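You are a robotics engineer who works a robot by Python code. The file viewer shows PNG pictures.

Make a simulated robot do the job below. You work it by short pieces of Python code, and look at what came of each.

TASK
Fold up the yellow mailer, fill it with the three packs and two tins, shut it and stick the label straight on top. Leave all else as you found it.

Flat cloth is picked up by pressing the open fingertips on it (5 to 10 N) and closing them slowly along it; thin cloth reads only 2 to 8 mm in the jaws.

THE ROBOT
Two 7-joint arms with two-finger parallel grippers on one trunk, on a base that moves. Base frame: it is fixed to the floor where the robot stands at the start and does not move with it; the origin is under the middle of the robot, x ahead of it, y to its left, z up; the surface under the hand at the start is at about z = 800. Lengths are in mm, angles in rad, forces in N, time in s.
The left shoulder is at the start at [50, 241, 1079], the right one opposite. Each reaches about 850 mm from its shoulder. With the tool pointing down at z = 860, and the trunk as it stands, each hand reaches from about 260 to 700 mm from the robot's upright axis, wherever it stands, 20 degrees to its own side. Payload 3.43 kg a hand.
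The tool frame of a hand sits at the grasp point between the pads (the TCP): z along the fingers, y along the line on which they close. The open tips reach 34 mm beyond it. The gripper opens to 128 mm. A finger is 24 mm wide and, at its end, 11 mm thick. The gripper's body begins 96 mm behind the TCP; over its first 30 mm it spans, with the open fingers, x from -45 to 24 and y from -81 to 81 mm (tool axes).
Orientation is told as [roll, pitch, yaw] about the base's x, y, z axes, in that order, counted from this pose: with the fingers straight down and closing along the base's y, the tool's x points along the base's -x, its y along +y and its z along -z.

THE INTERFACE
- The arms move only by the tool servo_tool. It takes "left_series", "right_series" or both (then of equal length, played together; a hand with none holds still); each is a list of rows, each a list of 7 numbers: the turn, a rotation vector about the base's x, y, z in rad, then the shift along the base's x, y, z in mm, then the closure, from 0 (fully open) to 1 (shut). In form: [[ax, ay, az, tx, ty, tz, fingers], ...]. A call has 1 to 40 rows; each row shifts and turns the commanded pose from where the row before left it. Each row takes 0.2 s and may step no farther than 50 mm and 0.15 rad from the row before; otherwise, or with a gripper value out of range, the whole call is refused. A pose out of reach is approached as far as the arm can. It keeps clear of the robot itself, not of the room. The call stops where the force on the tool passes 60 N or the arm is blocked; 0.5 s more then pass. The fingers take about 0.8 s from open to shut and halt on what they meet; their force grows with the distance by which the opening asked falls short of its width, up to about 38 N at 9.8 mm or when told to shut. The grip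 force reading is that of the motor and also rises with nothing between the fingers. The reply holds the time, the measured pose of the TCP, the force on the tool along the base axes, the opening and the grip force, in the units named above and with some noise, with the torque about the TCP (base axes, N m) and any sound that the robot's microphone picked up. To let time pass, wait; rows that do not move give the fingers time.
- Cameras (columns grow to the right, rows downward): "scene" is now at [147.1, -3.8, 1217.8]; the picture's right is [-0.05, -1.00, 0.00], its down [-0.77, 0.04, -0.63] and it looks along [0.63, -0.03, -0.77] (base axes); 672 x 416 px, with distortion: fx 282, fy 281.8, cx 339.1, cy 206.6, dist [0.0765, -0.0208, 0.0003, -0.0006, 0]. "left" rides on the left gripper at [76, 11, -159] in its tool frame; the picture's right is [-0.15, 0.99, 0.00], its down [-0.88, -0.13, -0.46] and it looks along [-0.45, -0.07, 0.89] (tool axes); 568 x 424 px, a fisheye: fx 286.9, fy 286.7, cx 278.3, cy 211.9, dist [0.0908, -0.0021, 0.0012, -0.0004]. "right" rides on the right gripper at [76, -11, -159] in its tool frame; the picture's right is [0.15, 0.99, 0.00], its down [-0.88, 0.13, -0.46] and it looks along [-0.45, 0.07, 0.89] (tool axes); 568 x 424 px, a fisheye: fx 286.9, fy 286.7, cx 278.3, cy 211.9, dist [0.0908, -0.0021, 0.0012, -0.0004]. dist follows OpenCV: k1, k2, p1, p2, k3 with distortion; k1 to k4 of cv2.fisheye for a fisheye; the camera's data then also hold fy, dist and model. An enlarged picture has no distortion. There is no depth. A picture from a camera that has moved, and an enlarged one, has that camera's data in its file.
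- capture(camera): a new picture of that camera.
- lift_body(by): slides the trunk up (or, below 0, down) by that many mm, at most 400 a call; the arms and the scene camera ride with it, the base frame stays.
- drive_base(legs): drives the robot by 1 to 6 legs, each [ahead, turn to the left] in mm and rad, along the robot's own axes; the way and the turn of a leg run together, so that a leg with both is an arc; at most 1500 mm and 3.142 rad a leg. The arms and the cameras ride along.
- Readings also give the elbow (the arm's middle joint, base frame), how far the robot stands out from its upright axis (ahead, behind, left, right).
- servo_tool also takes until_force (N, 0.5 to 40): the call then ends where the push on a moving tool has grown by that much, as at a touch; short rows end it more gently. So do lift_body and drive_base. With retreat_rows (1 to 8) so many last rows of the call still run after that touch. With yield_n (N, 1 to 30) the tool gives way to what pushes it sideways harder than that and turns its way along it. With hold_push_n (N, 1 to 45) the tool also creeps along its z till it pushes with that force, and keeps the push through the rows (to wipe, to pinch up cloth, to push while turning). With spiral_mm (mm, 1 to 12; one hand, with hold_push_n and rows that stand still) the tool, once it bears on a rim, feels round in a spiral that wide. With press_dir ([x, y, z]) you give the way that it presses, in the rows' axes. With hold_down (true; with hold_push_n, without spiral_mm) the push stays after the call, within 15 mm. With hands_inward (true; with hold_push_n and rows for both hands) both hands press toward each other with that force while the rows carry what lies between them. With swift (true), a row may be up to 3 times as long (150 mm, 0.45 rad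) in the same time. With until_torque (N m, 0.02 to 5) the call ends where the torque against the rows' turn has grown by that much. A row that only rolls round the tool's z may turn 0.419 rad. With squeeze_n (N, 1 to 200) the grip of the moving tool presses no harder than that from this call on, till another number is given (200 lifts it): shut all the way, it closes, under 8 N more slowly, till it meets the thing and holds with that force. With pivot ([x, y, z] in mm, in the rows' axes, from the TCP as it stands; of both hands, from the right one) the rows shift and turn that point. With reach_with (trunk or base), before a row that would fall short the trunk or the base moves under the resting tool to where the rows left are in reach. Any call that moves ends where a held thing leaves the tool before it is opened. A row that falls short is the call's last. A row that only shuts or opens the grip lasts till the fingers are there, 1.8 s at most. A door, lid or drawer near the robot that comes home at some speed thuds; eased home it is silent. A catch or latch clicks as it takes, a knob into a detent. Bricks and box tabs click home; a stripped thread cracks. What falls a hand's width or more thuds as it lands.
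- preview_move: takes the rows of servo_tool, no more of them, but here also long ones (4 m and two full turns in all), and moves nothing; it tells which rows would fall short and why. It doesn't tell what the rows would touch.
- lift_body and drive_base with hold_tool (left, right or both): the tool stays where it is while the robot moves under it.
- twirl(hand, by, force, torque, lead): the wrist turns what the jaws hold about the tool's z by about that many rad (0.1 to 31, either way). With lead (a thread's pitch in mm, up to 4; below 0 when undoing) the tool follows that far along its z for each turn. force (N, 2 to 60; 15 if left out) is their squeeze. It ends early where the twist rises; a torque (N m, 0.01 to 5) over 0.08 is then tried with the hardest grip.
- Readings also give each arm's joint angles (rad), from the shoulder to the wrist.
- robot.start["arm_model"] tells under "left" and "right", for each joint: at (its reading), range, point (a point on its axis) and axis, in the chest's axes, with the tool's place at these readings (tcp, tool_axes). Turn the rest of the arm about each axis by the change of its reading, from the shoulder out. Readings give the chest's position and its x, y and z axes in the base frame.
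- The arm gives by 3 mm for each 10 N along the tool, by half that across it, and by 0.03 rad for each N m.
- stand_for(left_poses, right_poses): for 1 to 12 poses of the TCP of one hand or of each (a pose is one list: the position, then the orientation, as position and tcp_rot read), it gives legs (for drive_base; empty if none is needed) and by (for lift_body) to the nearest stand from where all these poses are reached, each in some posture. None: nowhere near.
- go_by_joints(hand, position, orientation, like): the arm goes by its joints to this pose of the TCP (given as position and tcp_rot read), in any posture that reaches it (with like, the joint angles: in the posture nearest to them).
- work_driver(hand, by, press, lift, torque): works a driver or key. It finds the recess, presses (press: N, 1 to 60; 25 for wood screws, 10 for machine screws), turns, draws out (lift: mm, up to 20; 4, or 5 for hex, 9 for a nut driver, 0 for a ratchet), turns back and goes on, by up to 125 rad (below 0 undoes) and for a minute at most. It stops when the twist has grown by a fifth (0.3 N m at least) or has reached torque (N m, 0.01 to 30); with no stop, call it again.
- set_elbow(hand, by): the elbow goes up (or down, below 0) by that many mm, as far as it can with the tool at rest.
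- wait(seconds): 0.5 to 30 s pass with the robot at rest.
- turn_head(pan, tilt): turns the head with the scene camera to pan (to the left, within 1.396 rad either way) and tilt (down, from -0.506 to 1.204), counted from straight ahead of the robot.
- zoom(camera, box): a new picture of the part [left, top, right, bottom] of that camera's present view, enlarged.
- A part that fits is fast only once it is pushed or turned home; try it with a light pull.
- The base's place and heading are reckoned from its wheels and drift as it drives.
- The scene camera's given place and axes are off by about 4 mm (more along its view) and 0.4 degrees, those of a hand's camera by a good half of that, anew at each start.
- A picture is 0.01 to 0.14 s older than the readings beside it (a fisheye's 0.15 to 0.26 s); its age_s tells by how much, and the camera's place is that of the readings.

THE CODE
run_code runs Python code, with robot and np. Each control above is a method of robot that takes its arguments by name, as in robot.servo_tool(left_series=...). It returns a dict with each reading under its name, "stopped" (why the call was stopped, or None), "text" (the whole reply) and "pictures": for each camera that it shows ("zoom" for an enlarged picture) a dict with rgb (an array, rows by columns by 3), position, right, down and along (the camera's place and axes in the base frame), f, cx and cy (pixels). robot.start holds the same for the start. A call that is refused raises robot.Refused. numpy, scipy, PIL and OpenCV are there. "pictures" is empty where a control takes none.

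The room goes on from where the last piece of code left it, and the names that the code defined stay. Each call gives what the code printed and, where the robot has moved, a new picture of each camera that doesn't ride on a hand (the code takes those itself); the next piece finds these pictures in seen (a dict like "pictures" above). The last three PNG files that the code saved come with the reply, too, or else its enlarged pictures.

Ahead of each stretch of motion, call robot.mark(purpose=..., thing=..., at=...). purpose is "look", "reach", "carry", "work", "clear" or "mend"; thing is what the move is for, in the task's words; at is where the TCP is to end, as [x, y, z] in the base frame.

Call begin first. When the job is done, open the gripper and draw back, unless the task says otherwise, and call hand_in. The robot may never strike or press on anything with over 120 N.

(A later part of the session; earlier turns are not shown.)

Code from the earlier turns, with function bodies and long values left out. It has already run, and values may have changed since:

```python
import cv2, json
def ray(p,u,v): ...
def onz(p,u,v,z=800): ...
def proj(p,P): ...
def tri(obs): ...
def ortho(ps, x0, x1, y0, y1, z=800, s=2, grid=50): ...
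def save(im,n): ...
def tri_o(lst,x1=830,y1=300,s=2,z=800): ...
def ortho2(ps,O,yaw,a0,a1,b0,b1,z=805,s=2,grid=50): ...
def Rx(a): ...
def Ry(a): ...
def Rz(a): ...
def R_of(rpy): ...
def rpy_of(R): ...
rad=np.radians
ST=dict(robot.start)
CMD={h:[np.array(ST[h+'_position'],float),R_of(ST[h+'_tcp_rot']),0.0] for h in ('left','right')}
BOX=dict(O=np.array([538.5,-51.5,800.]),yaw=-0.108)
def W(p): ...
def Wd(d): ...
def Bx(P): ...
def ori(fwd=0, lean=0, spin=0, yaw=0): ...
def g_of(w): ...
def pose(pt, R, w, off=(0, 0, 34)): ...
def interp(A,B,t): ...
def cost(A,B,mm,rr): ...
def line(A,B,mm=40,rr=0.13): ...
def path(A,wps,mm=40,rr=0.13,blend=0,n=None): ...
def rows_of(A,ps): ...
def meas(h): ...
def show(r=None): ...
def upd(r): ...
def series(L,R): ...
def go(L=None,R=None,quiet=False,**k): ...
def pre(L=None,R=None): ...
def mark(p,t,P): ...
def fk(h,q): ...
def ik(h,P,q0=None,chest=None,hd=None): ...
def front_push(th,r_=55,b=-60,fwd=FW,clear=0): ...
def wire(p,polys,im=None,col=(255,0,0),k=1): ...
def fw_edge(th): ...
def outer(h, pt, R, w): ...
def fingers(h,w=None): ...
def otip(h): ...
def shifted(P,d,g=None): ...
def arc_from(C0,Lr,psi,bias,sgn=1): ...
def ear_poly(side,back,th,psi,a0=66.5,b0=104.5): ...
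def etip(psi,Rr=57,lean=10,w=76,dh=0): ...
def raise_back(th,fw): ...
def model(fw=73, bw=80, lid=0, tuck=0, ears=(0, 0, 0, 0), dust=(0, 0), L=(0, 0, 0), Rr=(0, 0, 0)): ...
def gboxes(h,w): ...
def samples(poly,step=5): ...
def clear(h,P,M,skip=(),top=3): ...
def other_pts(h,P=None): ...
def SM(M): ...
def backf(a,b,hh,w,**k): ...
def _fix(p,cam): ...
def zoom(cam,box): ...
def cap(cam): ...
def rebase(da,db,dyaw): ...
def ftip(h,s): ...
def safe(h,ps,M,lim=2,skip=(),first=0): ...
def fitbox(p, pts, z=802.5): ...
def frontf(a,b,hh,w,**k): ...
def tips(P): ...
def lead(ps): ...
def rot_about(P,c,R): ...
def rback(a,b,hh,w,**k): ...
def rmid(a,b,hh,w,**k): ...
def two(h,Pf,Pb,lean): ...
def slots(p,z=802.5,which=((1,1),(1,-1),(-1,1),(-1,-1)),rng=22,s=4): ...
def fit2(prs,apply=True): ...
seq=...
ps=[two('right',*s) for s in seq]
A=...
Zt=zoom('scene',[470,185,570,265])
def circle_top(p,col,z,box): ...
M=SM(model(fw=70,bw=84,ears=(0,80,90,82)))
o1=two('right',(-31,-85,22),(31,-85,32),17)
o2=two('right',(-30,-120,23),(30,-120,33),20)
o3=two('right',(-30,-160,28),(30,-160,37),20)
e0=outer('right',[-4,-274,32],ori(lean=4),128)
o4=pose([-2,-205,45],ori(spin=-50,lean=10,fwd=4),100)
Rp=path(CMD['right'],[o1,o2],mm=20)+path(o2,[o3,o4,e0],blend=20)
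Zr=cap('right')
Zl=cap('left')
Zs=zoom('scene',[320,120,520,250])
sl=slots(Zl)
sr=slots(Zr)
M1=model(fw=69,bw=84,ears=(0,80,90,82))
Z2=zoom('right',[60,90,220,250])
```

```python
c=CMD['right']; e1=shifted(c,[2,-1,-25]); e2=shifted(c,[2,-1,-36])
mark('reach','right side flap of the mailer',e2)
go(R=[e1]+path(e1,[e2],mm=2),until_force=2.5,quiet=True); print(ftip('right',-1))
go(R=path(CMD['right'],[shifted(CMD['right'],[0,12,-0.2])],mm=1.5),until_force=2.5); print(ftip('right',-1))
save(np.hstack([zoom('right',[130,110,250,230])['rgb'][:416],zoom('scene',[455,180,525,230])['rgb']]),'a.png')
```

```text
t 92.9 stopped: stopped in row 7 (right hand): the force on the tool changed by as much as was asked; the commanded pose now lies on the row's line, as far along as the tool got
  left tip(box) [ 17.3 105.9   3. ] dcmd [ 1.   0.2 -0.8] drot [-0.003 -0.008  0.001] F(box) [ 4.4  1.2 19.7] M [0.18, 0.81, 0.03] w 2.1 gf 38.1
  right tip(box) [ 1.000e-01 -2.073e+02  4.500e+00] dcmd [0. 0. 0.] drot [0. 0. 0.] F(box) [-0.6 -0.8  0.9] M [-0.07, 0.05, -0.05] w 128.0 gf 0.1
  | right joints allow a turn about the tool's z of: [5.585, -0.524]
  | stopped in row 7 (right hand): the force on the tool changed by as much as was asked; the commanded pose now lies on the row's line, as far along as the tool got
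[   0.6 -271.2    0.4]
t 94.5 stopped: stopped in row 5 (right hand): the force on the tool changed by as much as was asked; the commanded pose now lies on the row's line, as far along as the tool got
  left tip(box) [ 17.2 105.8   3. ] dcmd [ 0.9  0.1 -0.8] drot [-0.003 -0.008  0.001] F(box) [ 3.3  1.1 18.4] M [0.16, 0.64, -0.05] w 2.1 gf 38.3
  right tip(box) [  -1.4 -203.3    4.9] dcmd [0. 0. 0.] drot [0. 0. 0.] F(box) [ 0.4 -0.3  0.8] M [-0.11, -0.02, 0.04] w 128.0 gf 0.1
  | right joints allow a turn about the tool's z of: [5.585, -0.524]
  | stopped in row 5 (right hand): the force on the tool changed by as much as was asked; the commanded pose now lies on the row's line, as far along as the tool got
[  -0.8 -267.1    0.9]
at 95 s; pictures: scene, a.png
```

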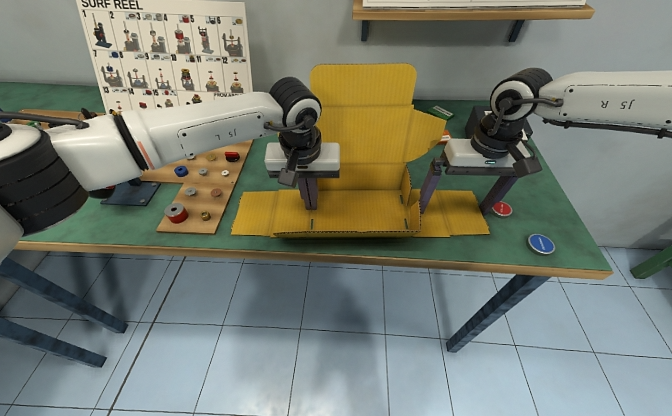

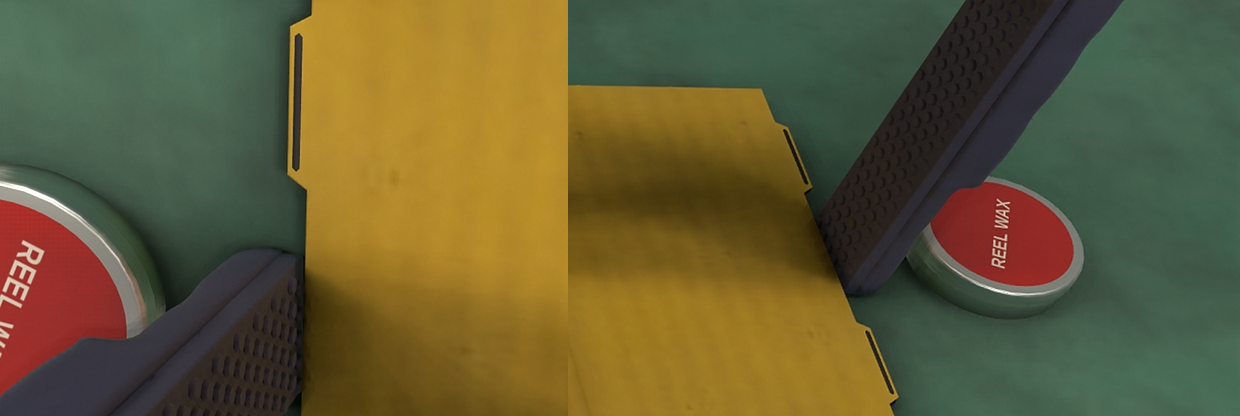

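```python
T0_=ftip('right',-1)
def ftp(psi,lean,bias=5.5,dh=0):
    p=rad(psi); Rr=78-bias
    return outer('right',[0,T0_[1]+78-Rr*np.cos(p),T0_[2]-0.6+Rr*np.sin(p)+dh],ori(lean=lean),128)
M=SM(model(fw=61,bw=84,ears=(0,88,90,88))); M['L']=other_pts('left')
ps=[ftp(0,4,3),ftp(0,4,5),ftp(2,4),ftp(6,5),ftp(11,7),ftp(17,10),ftp(23,14),ftp(29,18),ftp(35,22)]
if safe('right',ps,M,lim=2,skip=('i-1','o-1')):
    mark('work','right side flap of the mailer',ps[-1]); go(R=ps); print(ftip('right',-1))
    save(np.hstack([zoom('right',[130,90,290,250])['rgb'][:416],zoom('scene',[395,150,525,250])['rgb']]),'a.png')
```

```text
[(14, 'be-1', 'fin+'), (12, 'be-1', 'fin+'), (11, 'be-1', 'fin+'), (12, 'be-1', 'fin+'), (15, 'be-1', 'fin+'), (15, 'be-1', 'tip+'), (14, 'be-1', 'tip+'), (16, 'be-1', 'tip+'), (27, 'be-1', 'tip+')]
every row is in reach
t 96.8 stopped: None
  left tip(box) [ 17.4 107.3   4. ] dcmd [1.1 1.7 0.2] drot [-0.003 -0.008  0.003] F(box) [ 4.1  1.1 18.4] M [0.18, 0.85, 0.05] w 2.1 gf 38.1
  right tip(box) [   0.2 -189.3   65.6] dcmd [ 0.1  0.  -0.2] drot [-0.004 -0.002 -0.005] F(box) [-0.7 -1.5  1. ] M [-0.07, 0.04, -0.01] w 128.0 gf 0.2
  | right joints allow a turn about the tool's z of: [5.934, -0.349]
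[  -0.  -248.7   41.9]
at 97 s; pictures: scene, a.png
```

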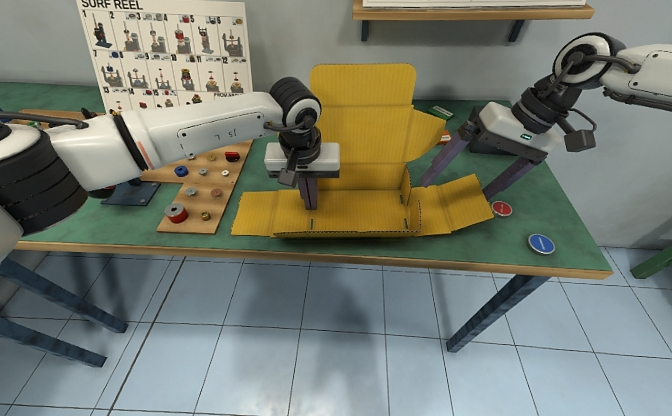

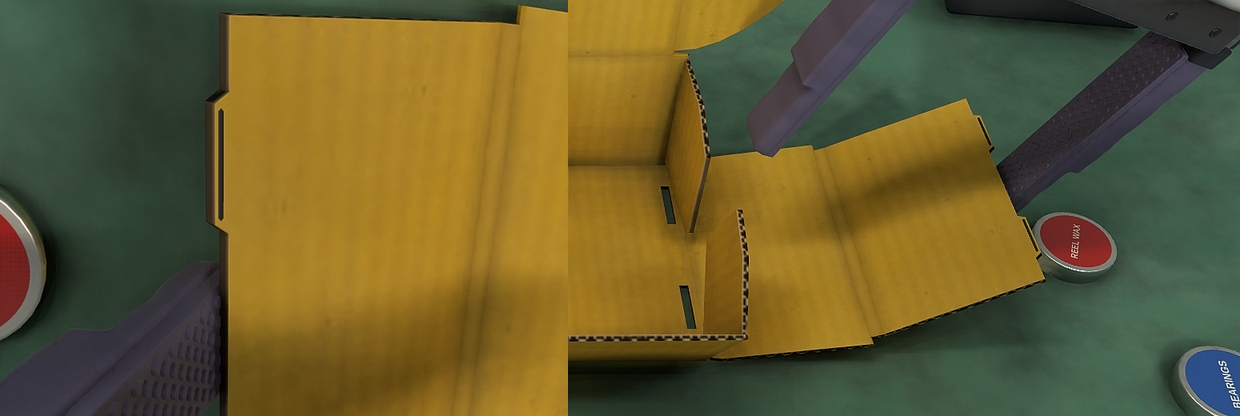

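```python
Zr=zoom('right',[130,90,290,250]); Zs=zoom('scene',[395,150,525,250])
for nm,a,b in (('edge front',(228,16),(476,280)),('rim front',(520,6),(304,343))):
    X,e=tri([(Zr,*a),(Zs,*b)]); print(nm,Bx(X).round(1),e)
M1=model(fw=61,bw=84,ears=(0,88,90,88),Rr=(8,14,14))
save(np.hstack([wire(Zr,list(M1.values())+fingers('right'),k=1.5)[:624],wire(Zs,list(M1.values())+fingers('right'),k=1.5)]),'a.png')
```

```text
edge front [ -60.8 -252.8   57.8] [0.1, 0.1]
rim front [ -67.8 -182.9   16.9] [0.4, 0.4]
at 97 s; pictures: a.png
```

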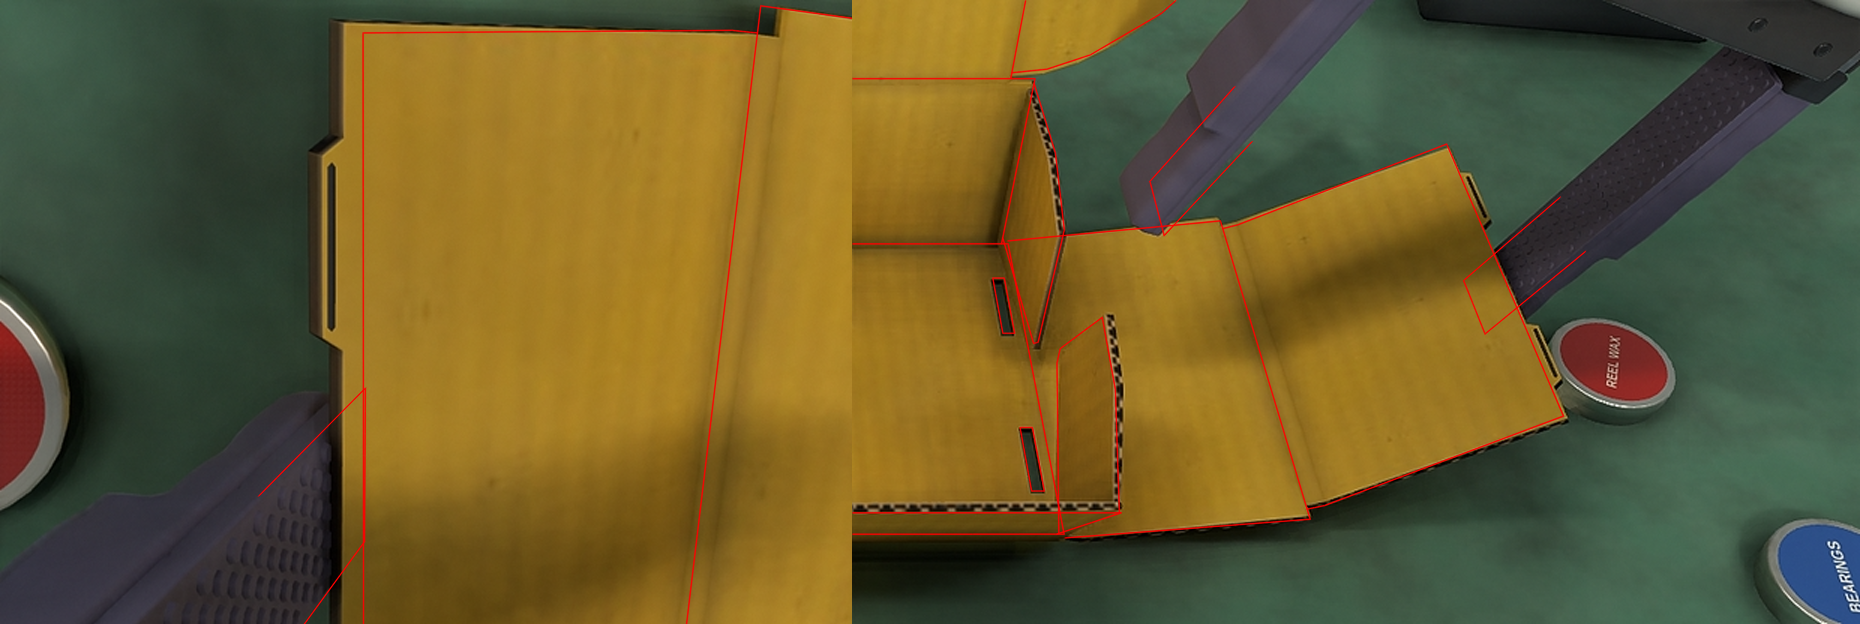

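```python
def sidep(h,s,hh,lean,w,a=0,fwd=0):
    sg=-1 if h=='right' else 1
    return outer(h,[a,sg*(106.5+s),hh],ori(lean=-sg*lean,fwd=fwd),w)
seq=[(132,43,26),(120,43,30),(107,43,34),(95,43,38),(83,42,41),(70,42,45),(55,42,49),(43.4,51,55),(32,59,62),(18.3,64.7,69),(9,66.5,73),(3.0,67.2,76)]
ps=[sidep('right',s,hh,l,128) for s,hh,l in seq]
if safe('right',ps,M,lim=0,skip=('i-1','o-1')):
    mark('work','right side wall of the mailer',ps[-1]); go(R=ps); print(ftip('right',-1),ftip('right',1))
    Zr=cap('right'); Zs=zoom('scene',[350,100,560,250]); M1=model(fw=61,bw=84,ears=(0,90,90,90),Rr=(89,10,10))
    save(np.hstack([wire(Zr,list(M1.values())+fingers('right'),k=1.5)[:624],wire(Zs,list(M1.values())+fingers('right'),k=1.5)]),'a.png')
```

```text
[(33, 'be-1', 'tip+'), (37, 'be-1', 'tip+'), (42, 'fe-1', 'tip+'), (48, 'fe-1', 'tip+'), (52, 'fe-1', 'tip+'), (60, 'fe-1', 'tip+'), (55, 'be-1', 'tip-'), (44, 'be-1', 'tip-'), (32, 'be-1', 'tip-'), (19, 'be-1', 'tip-'), (9, 'be-1', 'tip-'), (3, 'be-1', 'tip-')]
every row is in reach
t 99.6 stopped: None
  left tip(box) [ 17.1 107.1   4.3] dcmd [0.6 1.2 0.5] drot [ 0.    -0.012  0.002] F(box) [ 1.1  4.1 21. ] M [0.12, 0.64, 0.05] w 2.1 gf 37.8
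  right tip(box) [-1.000e-01 -9.510e+01  1.298e+02] dcmd [-0.2 -1.1  0.5] drot [-0.     0.002 -0.002] F(box) [ 0.3 -0.9  1.2] M [-0.1, -0.02, -0.04] w 128.0 gf 0.1
  | right joints allow a turn about the tool's z of: [6.283, 0.0]
[  -0.3 -110.6   67.7] [  0.  -79.6 191.9]
at 100 s; pictures: scene, a.png
```

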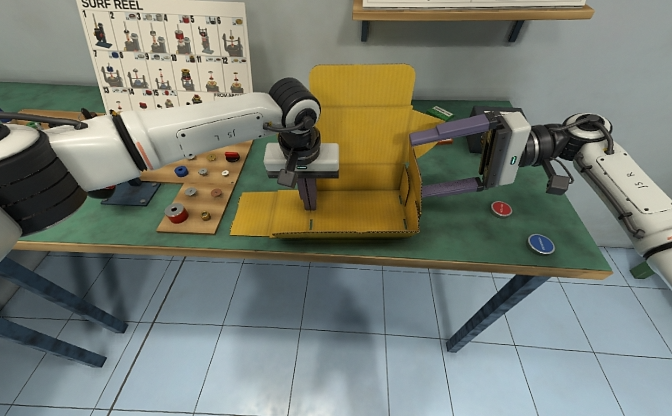

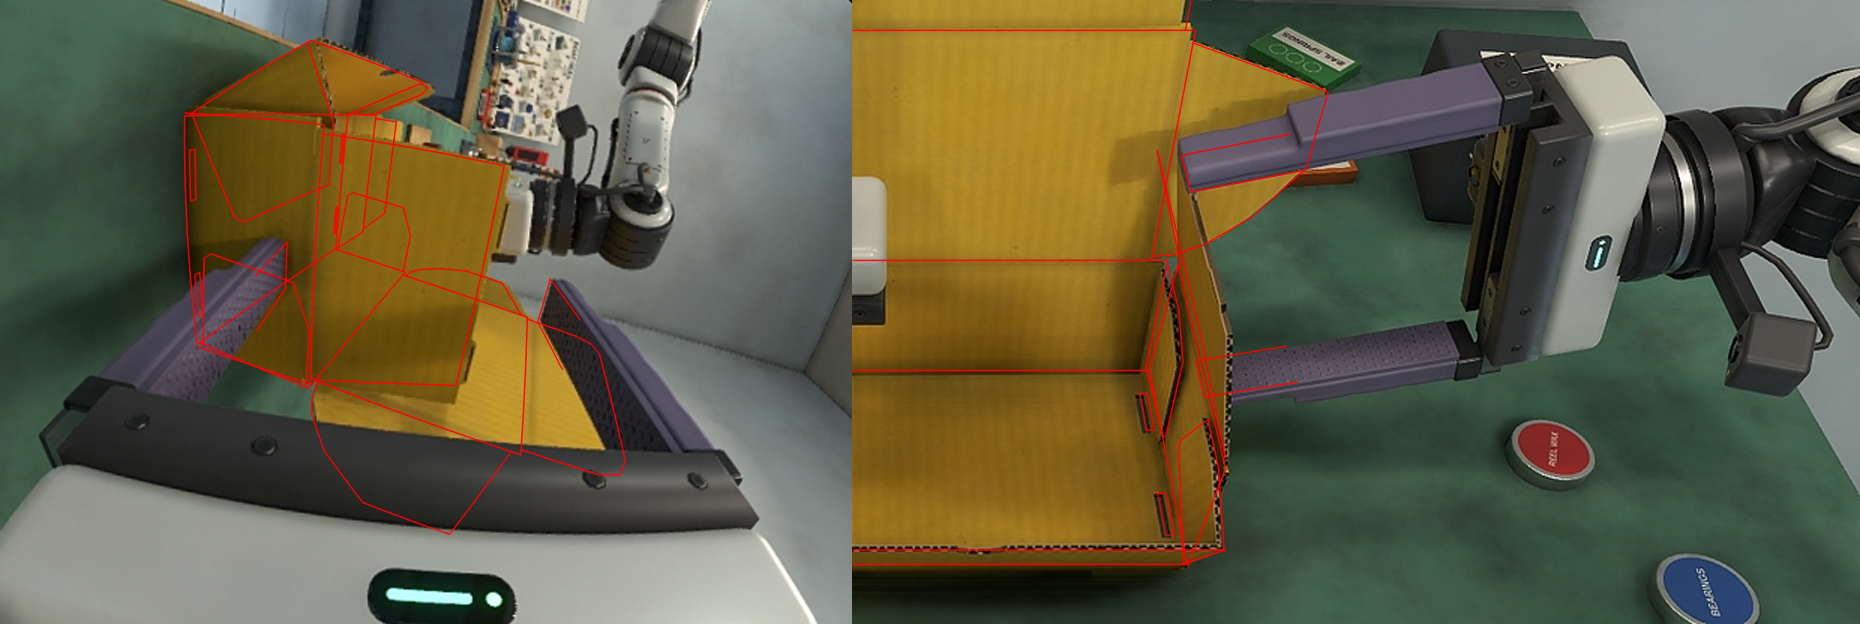

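```python
def fork(h,phi,ho,ri=55,so=1.8,a=0,fwd=0):
    f=rad(phi); H2=np.array([-5.5*np.sin(f/2),80.5+5.5*np.cos(f/2)])
    P=H2+ri*np.array([-np.sin(f),np.cos(f)])+1.25*np.array([np.cos(f),np.sin(f)])
    d=P-np.array([so,ho]); lam=np.degrees(np.arctan2(d[1],-d[0])); w=np.hypot(*d)
    return sidep(h,so,ho,lam,w,a=a,fwd=fwd),round(lam),round(w)
pa=[sidep('right',2.5,67.2,82,128),sidep('right',2.5,67.2,84,100),sidep('right',2.5,67.2,84,76)]
fs=[fork('right',p,ho) for p,ho in ((14,67),(24,67),(34,67),(44,67),(54,67),(64,67),(74,66),(84,64),(94,61))]
print([f[1:] for f in fs])
pb=[f[0] for f in fs]
ok=safe('right',pa+pb,M,lim=-3,skip=('i-1','o-1'))
```

```text
[(79, 74), (71, 74), (63, 73), (55, 72), (47, 71), (39, 69), (31, 68), (25, 66), (19, 64)]
[(3, 'be-1', 'tip-'), (3, 'be-1', 'tip-'), (3, 'be-1', 'tip-'), (2, 'be-1', 'tip-'), (2, 'be-1', 'tip-'), (2, 'be-1', 'tip-'), (2, 'be-1', 'tip-'), (2, 'be-1', 'tip-'), (2, 'be-1', 'tip-'), (3, 'be-1', 'tip-'), (2, 'be-1', 'tip-'), (3, 'be-1', 'tip-')]
right hand would fall short: row 2, 3 (row 2: joint 7 at its end (1 is at the shoulder); short by 6.0 mm and 0.017 rad; another posture of the arm reaches the last pose; with reach_with the robot looks for a place from which the rows are in reach)
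at 100 s; pictures: scene
```

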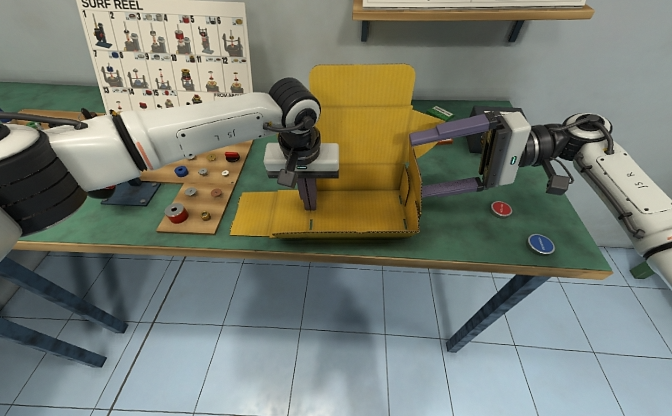

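```python
def sidep(h,s,hh,lean,w,a=0,fwd=0,spin=0):
    sg=-1 if h=='right' else 1
    return outer(h,[a,sg*(106.5+s),hh],ori(lean=-sg*lean,fwd=fwd,spin=spin),w)
def fork(h,phi,ho,ri=55,so=1.8,**k):
    f=rad(phi); H2=np.array([-5.5*np.sin(f/2),80.5+5.5*np.cos(f/2)])
    P=H2+ri*np.array([-np.sin(f),np.cos(f)])+1.25*np.array([np.cos(f),np.sin(f)])
    d=P-np.array([so,ho]); lam=np.degrees(np.arctan2(d[1],-d[0])); w=np.hypot(*d)
    return sidep(h,so,ho,lam,w,**k)
pa=[sidep('right',2.5,67.2,82,128,spin=-4),sidep('right',2.5,67.2,83,112,spin=-5),sidep('right',2.5,67.2,83,94,spin=-6),sidep('right',2.5,67.2,83,76,spin=-6)]
pb=[fork('right',p,ho,spin=sp) for p,ho,sp in ((14,67,-5),(24,67,-3),(34,67,-1),(44,67,0),(54,67,0),(64,67,0),(74,66,0),(84,64,0),(94,61,0))]
if safe('right',pa+pb,M,lim=-3,skip=('i-1','o-1')):
    mark('work','right inner wall of the mailer',pb[-1]); go(R=[pa[0]]+lead(pa),quiet=True)
    Z1=zoom('scene',[350,100,560,250])
    print(ST['right_width'],ST['right_force'])
    save(np.hstack([cap('right')['rgb'][:416],Z1['rgb']]),'a.png')
```

```text
[(3, 'be-1', 'tip-'), (3, 'be-1', 'tip-'), (3, 'be-1', 'tip-'), (3, 'be-1', 'tip-'), (3, 'be-1', 'tip-'), (3, 'be-1', 'tip-'), (3, 'be-1', 'tip-'), (2, 'be-1', 'tip-'), (2, 'be-1', 'tip-'), (2, 'be-1', 'tip-'), (3, 'be-1', 'tip-'), (2, 'be-1', 'tip-'), (3, 'be-1', 'tip-')]
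every row is in reach
76.0 [-0.2, -1.1, 1.1]
at 101 s; pictures: scene, a.png
```

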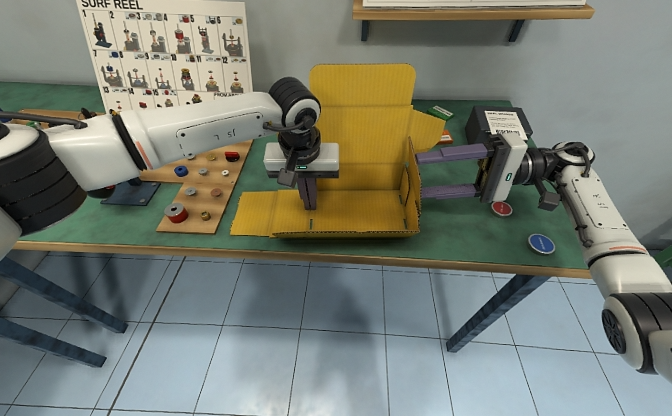

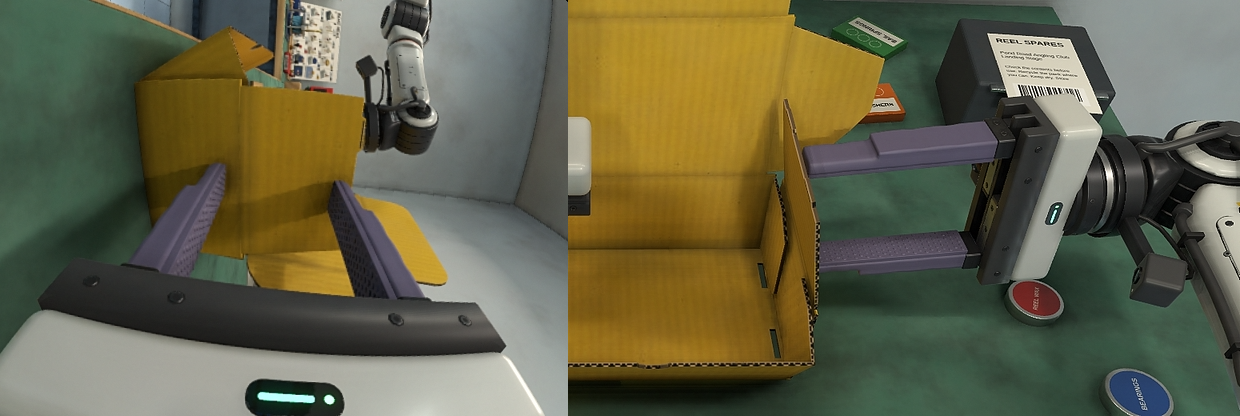

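```python
go(R=lead(pb)); print(ftip('right',-1),ftip('right',1),ST['right_joint angles'])
Zr=cap('right'); Zs=zoom('scene',[330,130,500,250]); M1=model(fw=61,bw=84,ears=(0,90,90,90),Rr=(90,47,47))
save(np.hstack([cv2.resize(Zr['rgb'],None,fx=1.5,fy=1.5)[:624],wire(Zs,[M1['i-1'],M1['o-1']],k=1.5)]),'a.png')
```

```text
t 104.2 stopped: None
  left tip(box) [ 17.1 106.9   4.3] dcmd [0.7 1.  0.5] drot [ 0.    -0.012  0.002] F(box) [ 1.2  3.  19.9] M [0.2, 0.75, 0.04] w 2.1 gf 38.0
  right tip(box) [  1.  -78.9  73.1] dcmd [ 0.8 -1.2  1.7] drot [ 0.004 -0.007 -0.001] F(box) [-0.3  0.5  3.9] M [0.13, -0.02, -0.06] w 64.3 gf 0.3
  | right joints allow a turn about the tool's z of: [5.411, -0.524]
[   1.  -109.3   62.6] [  1.  -48.5  83.5] [0.986, 0.501, -0.717, 1.466, -1.925, 1.766, -2.405]
at 104 s; pictures: scene, a.png
```

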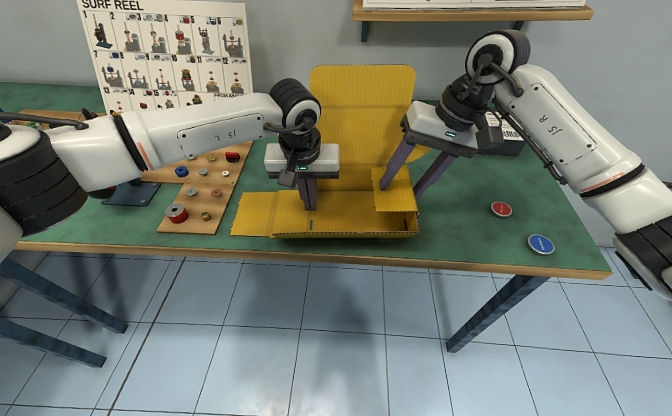

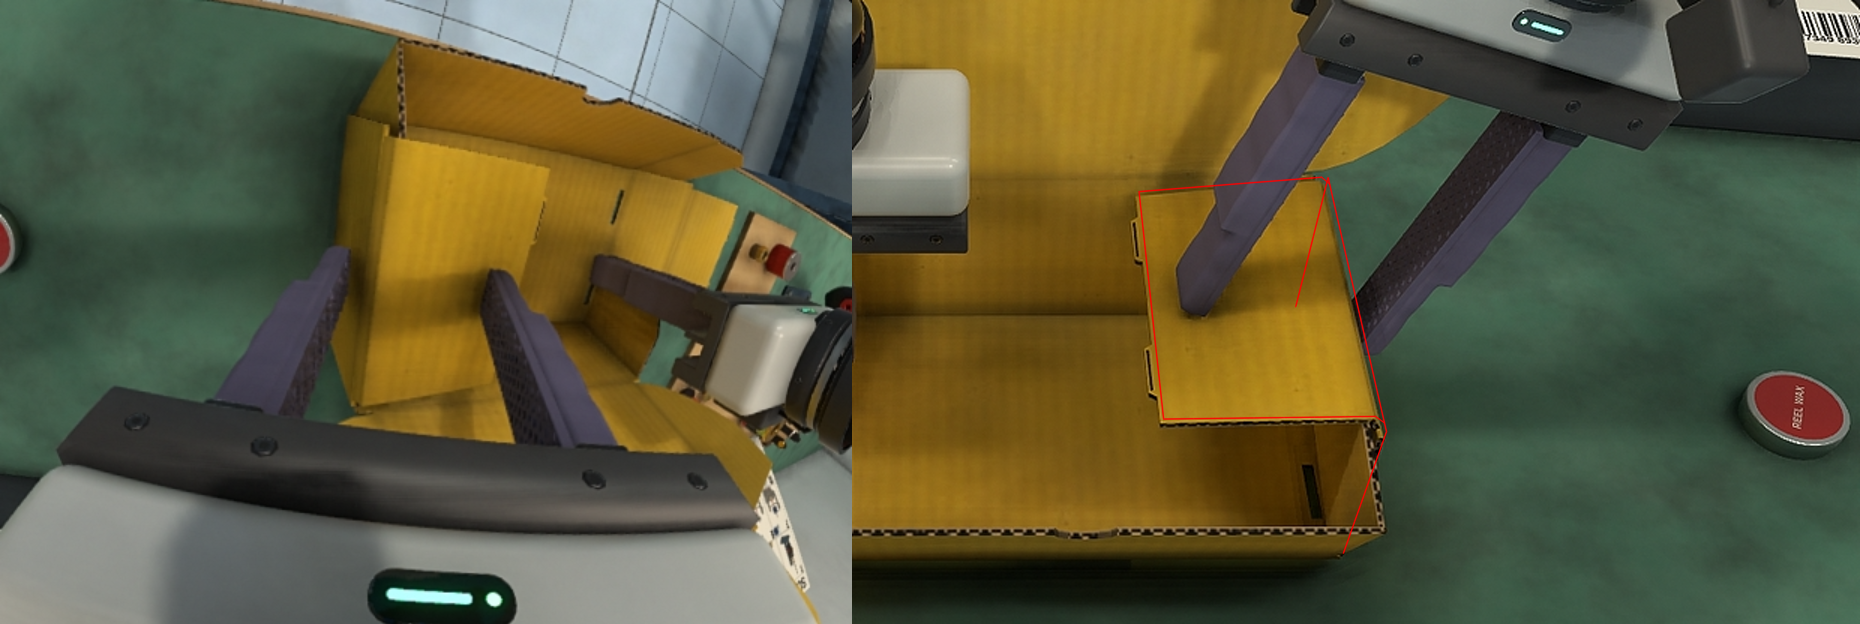

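```python
pc=[fork('right',p,ho,so=1.2) for p,ho in ((103,56),(112,51),(121,45),(130,40),(139,36),(148,32),(156,29.5))]
if safe('right',pc,M,lim=-3,skip=('i-1','o-1')):
    mark('work','right inner wall of the mailer',pc[-1]); go(R=lead(pc),until_force=14); print(ftip('right',-1),ftip('right',1))
    Zr=cap('right'); Zs=zoom('scene',[350,150,470,245])
    save(np.hstack([cv2.resize(Zr['rgb'],None,fx=1.5,fy=1.5)[:624],cv2.resize(Zs['rgb'],None,fx=1.5,fy=1.5)]),'a.png')
```

```text
[(2, 'be-1', 'tip-'), (2, 'be-1', 'tip-'), (2, 'be-1', 'tip-'), (2, 'be-1', 'tip-'), (2, 'be-1', 'tip-'), (2, 'be-1', 'tip-'), (2, 'be-1', 'tip-')]
every row is in reach
t 105.6 stopped: stopped in row 3 (right hand): the force on the tool changed by as much as was asked; the commanded pose now lies on the row's line, as far along as the tool got
  left tip(box) [ 17.1 106.9   4.3] dcmd [0.7 1.  0.5] drot [ 0.    -0.012  0.002] F(box) [ 1.   3.9 19.3] M [0.24, 0.74, -0.03] w 2.1 gf 38.1
  right tip(box) [  0.1 -81.2  66.2] dcmd [0. 0. 0.] drot [0. 0. 0.] F(box) [-1.5 -3.5  6.2] M [0.25, 0.08, -0.07] w 52.8 gf 12.4
  | right joints allow a turn about the tool's z of: [5.411, -0.698]
  | stopped in row 3 (right hand): the force on the tool changed by as much as was asked; the commanded pose now lies on the row's line, as far along as the tool got
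[-1.000e-01 -1.068e+02  5.980e+01] [  0.3 -55.6  72.7]
at 106 s; pictures: scene, a.png
```

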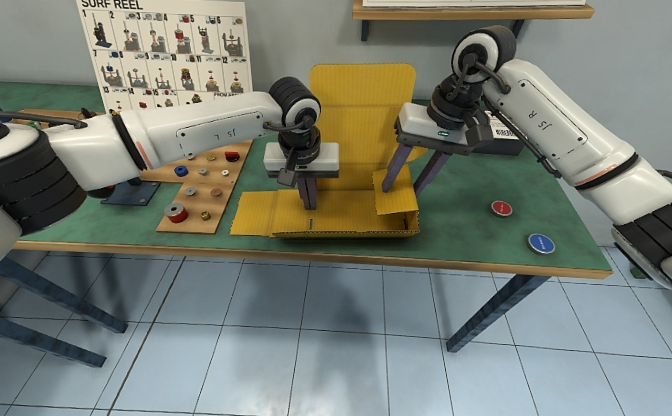

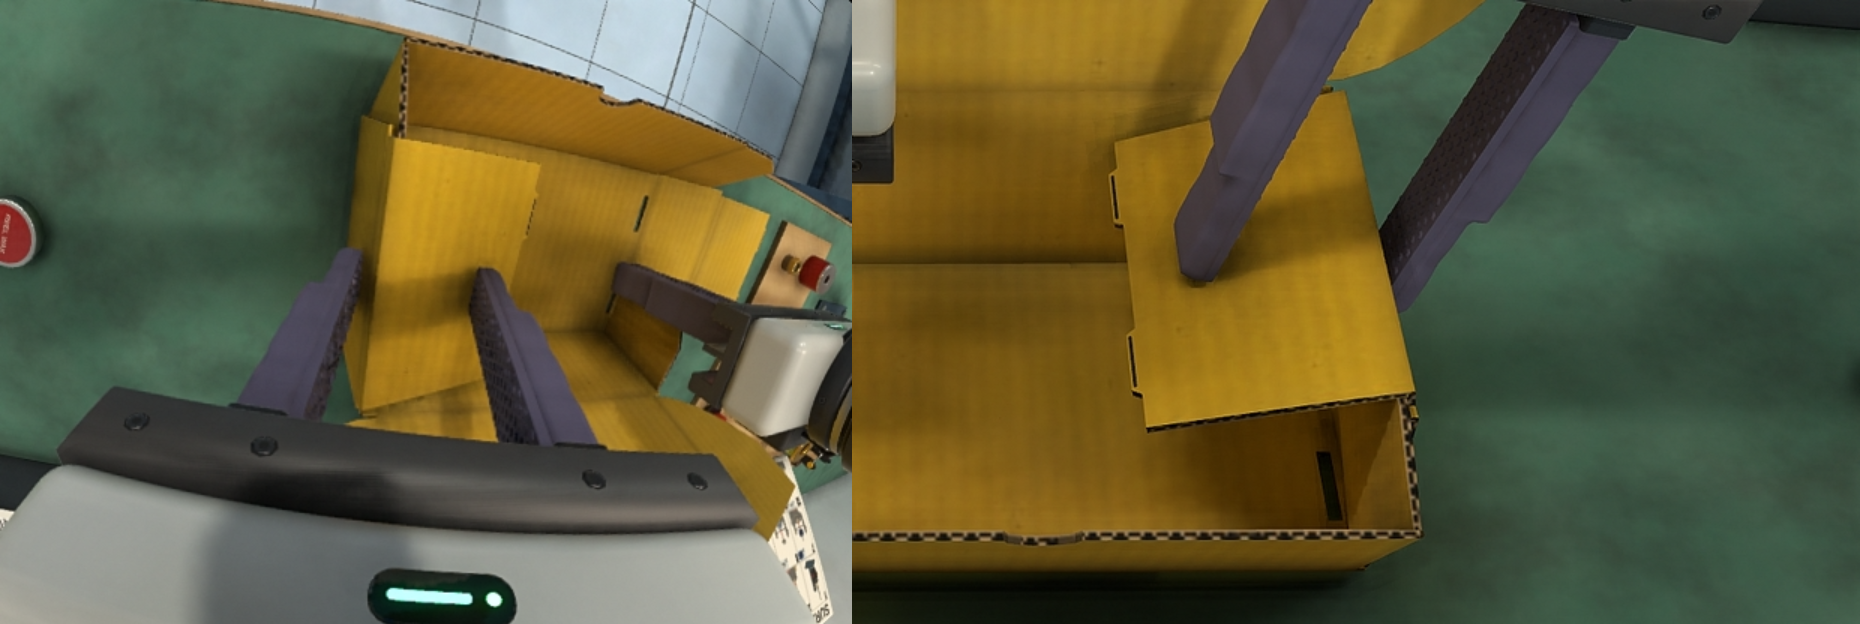

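```python
Zl=cap('left'); Zr=cap('right'); Zs=zoom('scene',[350,150,470,245])
sl=slots(Zl); ss=slots(zoom('scene',[290,170,430,245]),z=804); print([(np.round(a,1).tolist(),b) for a,b in sl],[(np.round(a,1).tolist(),b) for a,b in ss])
M1=model(fw=63,bw=84,ears=(0,90,90,90),Rr=(91,50,54))
Z2=zoom('right',[220,10,340,130])
save(np.hstack([wire(Z2,list(M1.values()),k=1.1)[:624],wire(Zs,list(M1.values()),k=1.5)]),'a.png')
save(wire(Zl,list(M1.values()),k=2),'b.png')
```

```text
[([-35.0, 104.2], (-35, 100.5)), ([33.7, -98.2], (35, -100.5))] [([-38.8, 103.4], (-35, 100.5)), ([-37.8, -98.3], (-35, -100.5))]
at 106 s; pictures: a.png, b.png
```

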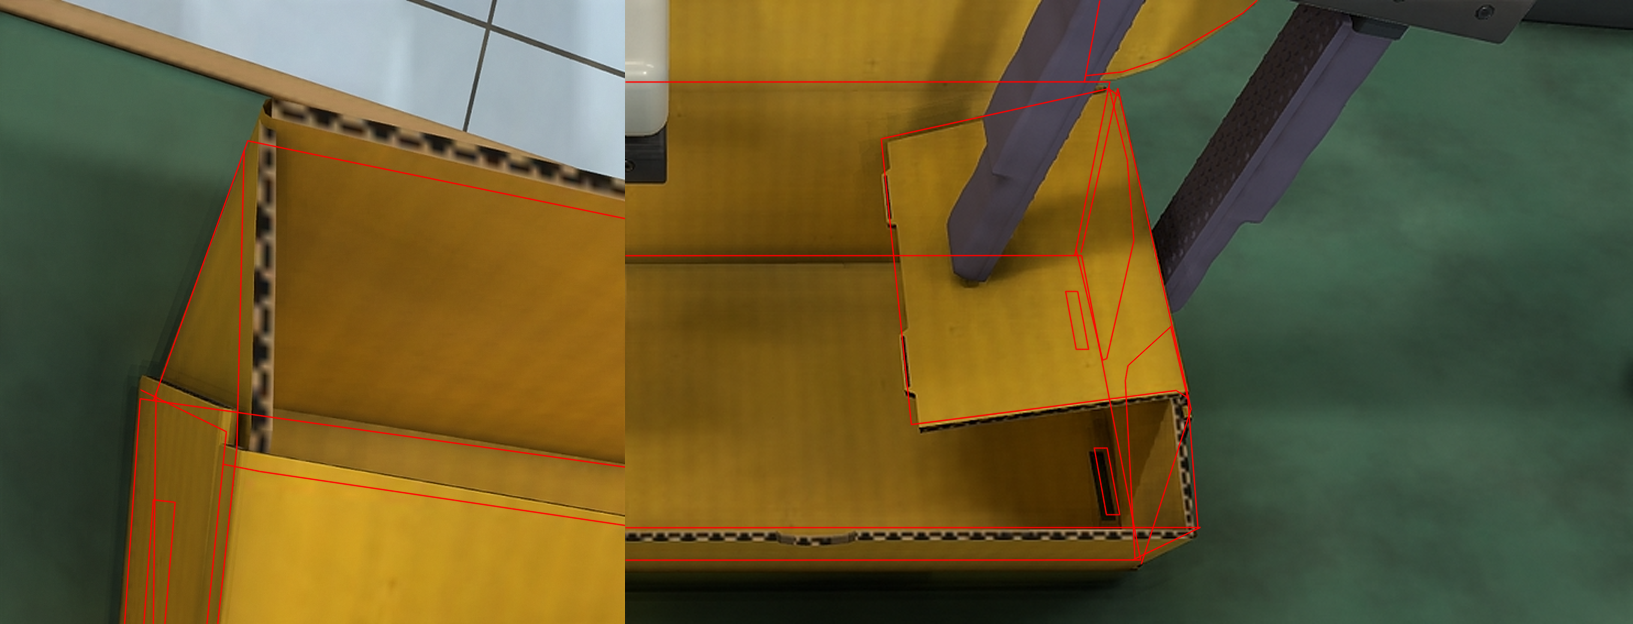

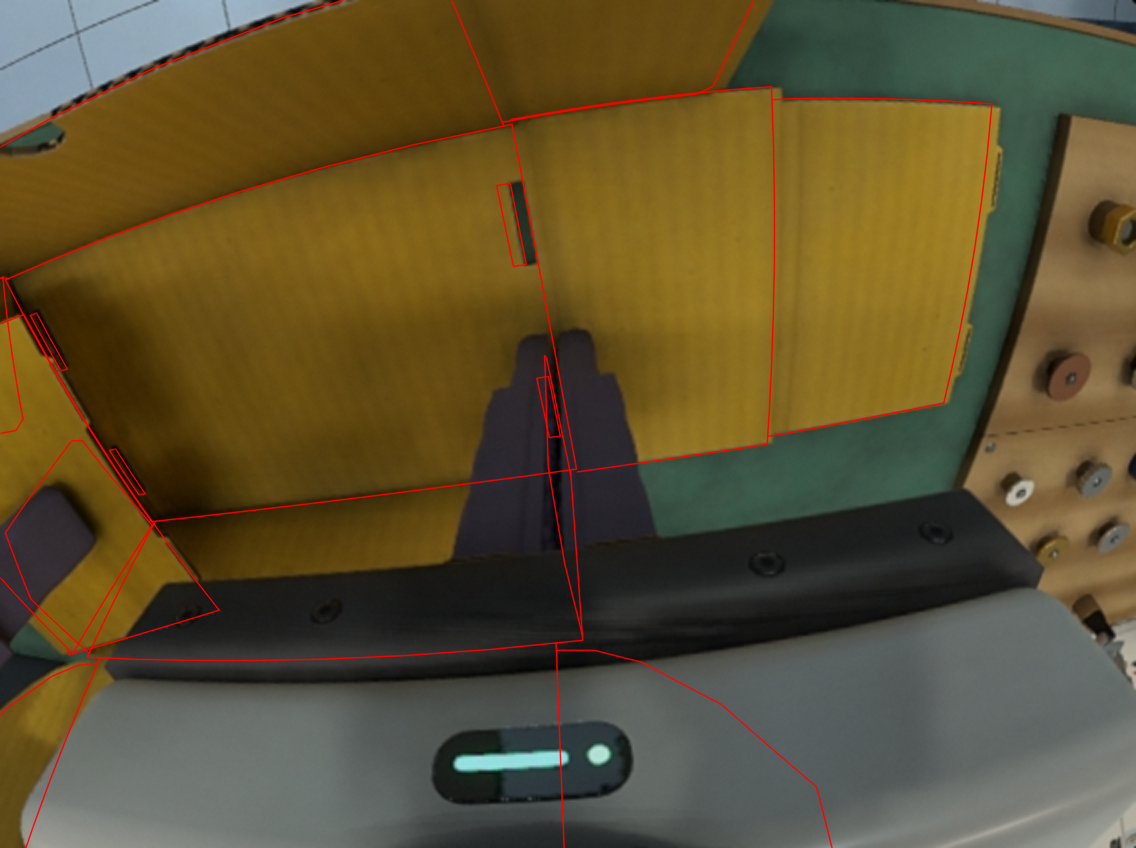

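```python
rebase(-1.5,2.3,0)
def tw(Po,Pi,h='right'):
    Po=np.array(Po,float);Pi=np.array(Pi,float)
    return two(h,Po,Pi,0)
def chain(seq,n,h='right',start=None):
    out=[]; prev=start
    for (Po,Pi),k in zip(seq,n):
        Po=np.array(Po,float);Pi=np.array(Pi,float)
        for t in np.arange(1,k+1)/k:
            out.append(tw(Po,Pi,h) if prev is None else tw(prev[0]+(Po-prev[0])*t,prev[1]+(Pi-prev[1])*t,h))
        prev=(Po,Pi)
    return out
CMD['right']=[meas('right')[0],meas('right')[1],g_of(50)]
print(ftip('right',-1),ftip('right',1))
seq=[((1,-111,58),(1,-57,77)),((-35,-118,48),(-2,-57,78)),((-70,-122,38),(-5,-57,79)),((-89,-117,31),(-6,-57,80)),((-88,-107,30),(-6,-57,82))]
ps=chain(seq,[1,6,4,2,2])
M=SM(model(fw=61,bw=84,ears=(0,90,90,90),Rr=(90,48,50))); M['L']=other_pts('left')
if safe('right',ps,M,lim=-1,skip=('i-1',)):
    mark('work','front wall of the mailer',ps[-1]); go(R=lead(ps)); print(ftip('right',-1),ftip('right',1))
    Zr=cap('right'); Zs=zoom('scene',[350,160,470,255])
    save(np.hstack([cv2.resize(Zr['rgb'],None,fx=1.5,fy=1.5)[:624],cv2.resize(Zs['rgb'],None,fx=1.5,fy=1.5)]),'a.png')
```

```text
[   1.4 -109.1   59.8] [  1.8 -57.9  72.7]
[(5, 'o-1', 'tip-'), (5, 'o-1', 'tip-'), (5, 'o-1', 'tip-'), (5, 'o-1', 'tip-'), (5, 'o-1', 'tip-'), (6, 'o-1', 'tip-'), (6, 'o-1', 'tip-'), (6, 'o-1', 'tip-'), (6, 'o-1', 'tip-'), (7, 'o-1', 'tip-'), (10, 'fe-1', 'tip-'), (7, 'f', 'tip-'), (12, 'f', 'tip-'), (9, 'f', 'tip-'), (7, 'f', 'tip-')]
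every row is in reach
t 109.1 stopped: None
  left tip(box) [ 18.2 104.3   5.5] dcmd [0.3 0.8 1.7] drot [-0.001 -0.011 -0.004] F(box) [ 1.1  3.7 19.3] M [0.18, 0.64, -0.17] w 2.1 gf 37.9
  right tip(box) [-45.6 -77.7  55.9] dcmd [1.6 4.2 0. ] drot [0.001 0.005 0.006] F(box) [2.7 1.4 3. ] M [0.03, -0.21, 0.02] w 108.9 gf 1.4
  | right joints allow a turn about the tool's z of: [4.712, -2.094]
[ -86.4 -102.8   30.2] [ -4.7 -52.5  81.7]
at 109 s; pictures: scene, a.png
```

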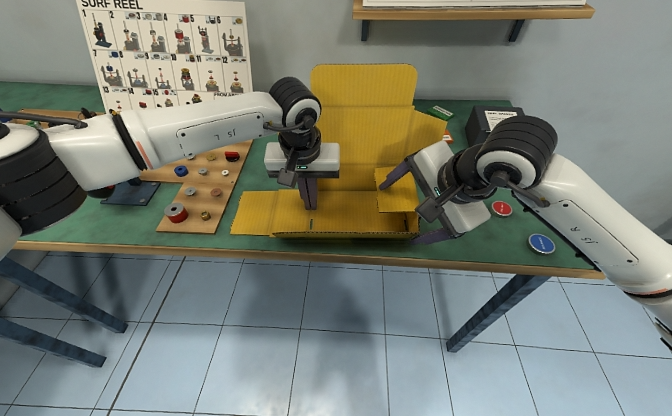

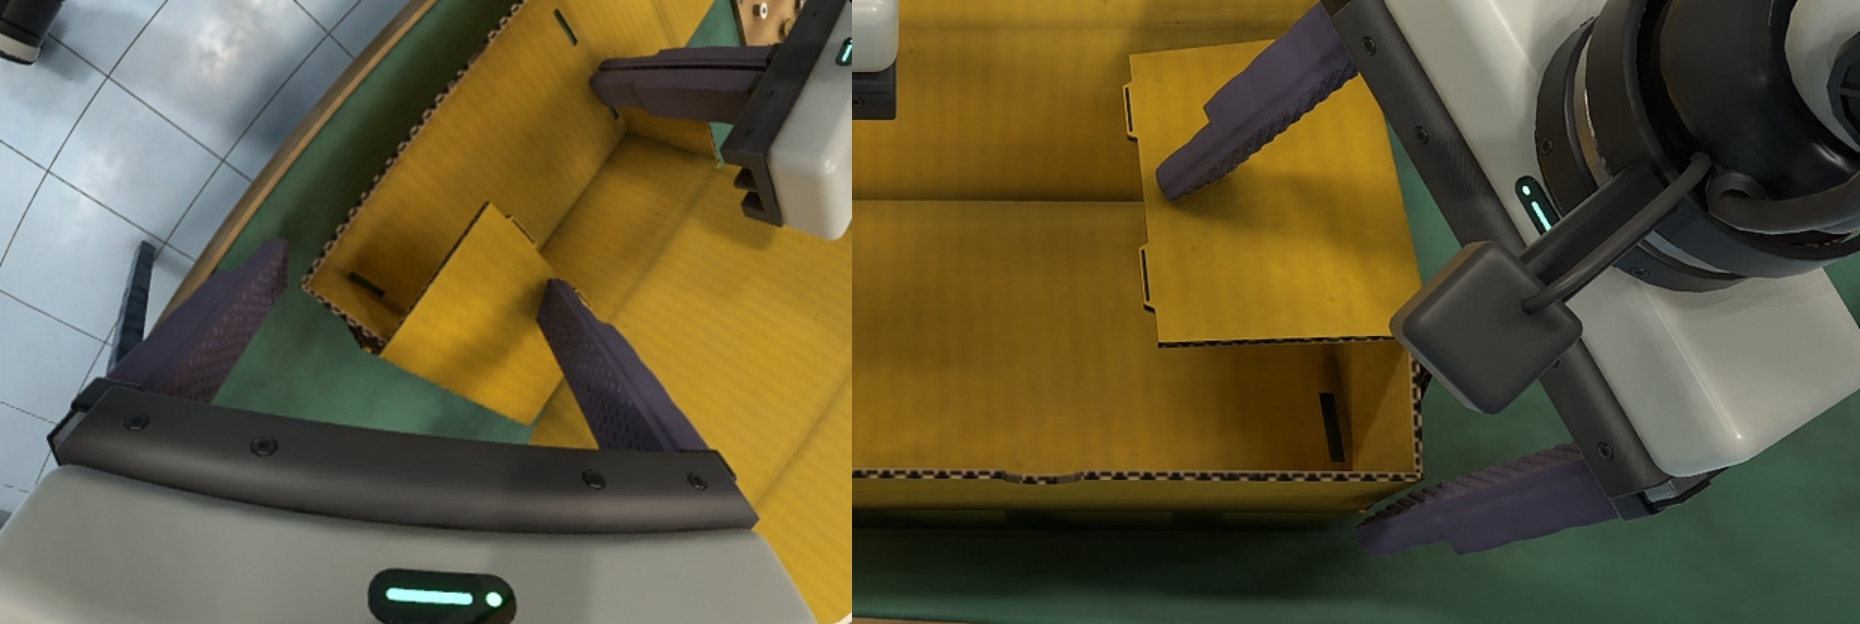

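```python
CMD['right']=meas('right')
st=(ftip('right',-1),ftip('right',1))
seq=[((-84,-107,30),(-5,-54,87)),((-77,-107.5,30),(-5,-55,89)),((-69.5,-107.5,30),(-5,-55,89))]
ps=chain(seq,[2,2,2],start=st)
mark('work','front wall of the mailer',ps[-1]); go(R=lead(ps),until_force=8); print(ftip('right',-1),ftip('right',1))
Zr=cap('right'); Zs=zoom('scene',[350,160,470,255])
M1=model(fw=85,bw=84,ears=(0,90,90,90),Rr=(90,45,45))
save(np.hstack([wire(Zr,[M1[k] for k in ('f','i-1','o-1')],k=1.5)[:624],wire(Zs,[M1[k] for k in ('f','i-1','o-1')],k=1.5)]),'a.png')
```

```text
t 110.8 stopped: None
  left tip(box) [ 18.3 104.5   5.5] dcmd [0.4 1.  1.7] drot [-0.001 -0.013  0.002] F(box) [ 2.   3.5 19.4] M [0.13, 0.67, 0.1] w 2.1 gf 37.8
  right tip(box) [-39.1 -83.4  58.4] dcmd [-1.6 -1.9 -0.8] drot [-0.01   0.008  0.003] F(box) [-1.3 -1.3  0.5] M [-0.03, 0.07, 0.01] w 102.3 gf 1.0
  | right joints allow a turn about the tool's z of: [5.061, -1.92]
[ -71.6 -110.1   29.3] [ -6.6 -56.6  87.5]
at 111 s; pictures: scene, a.png
```

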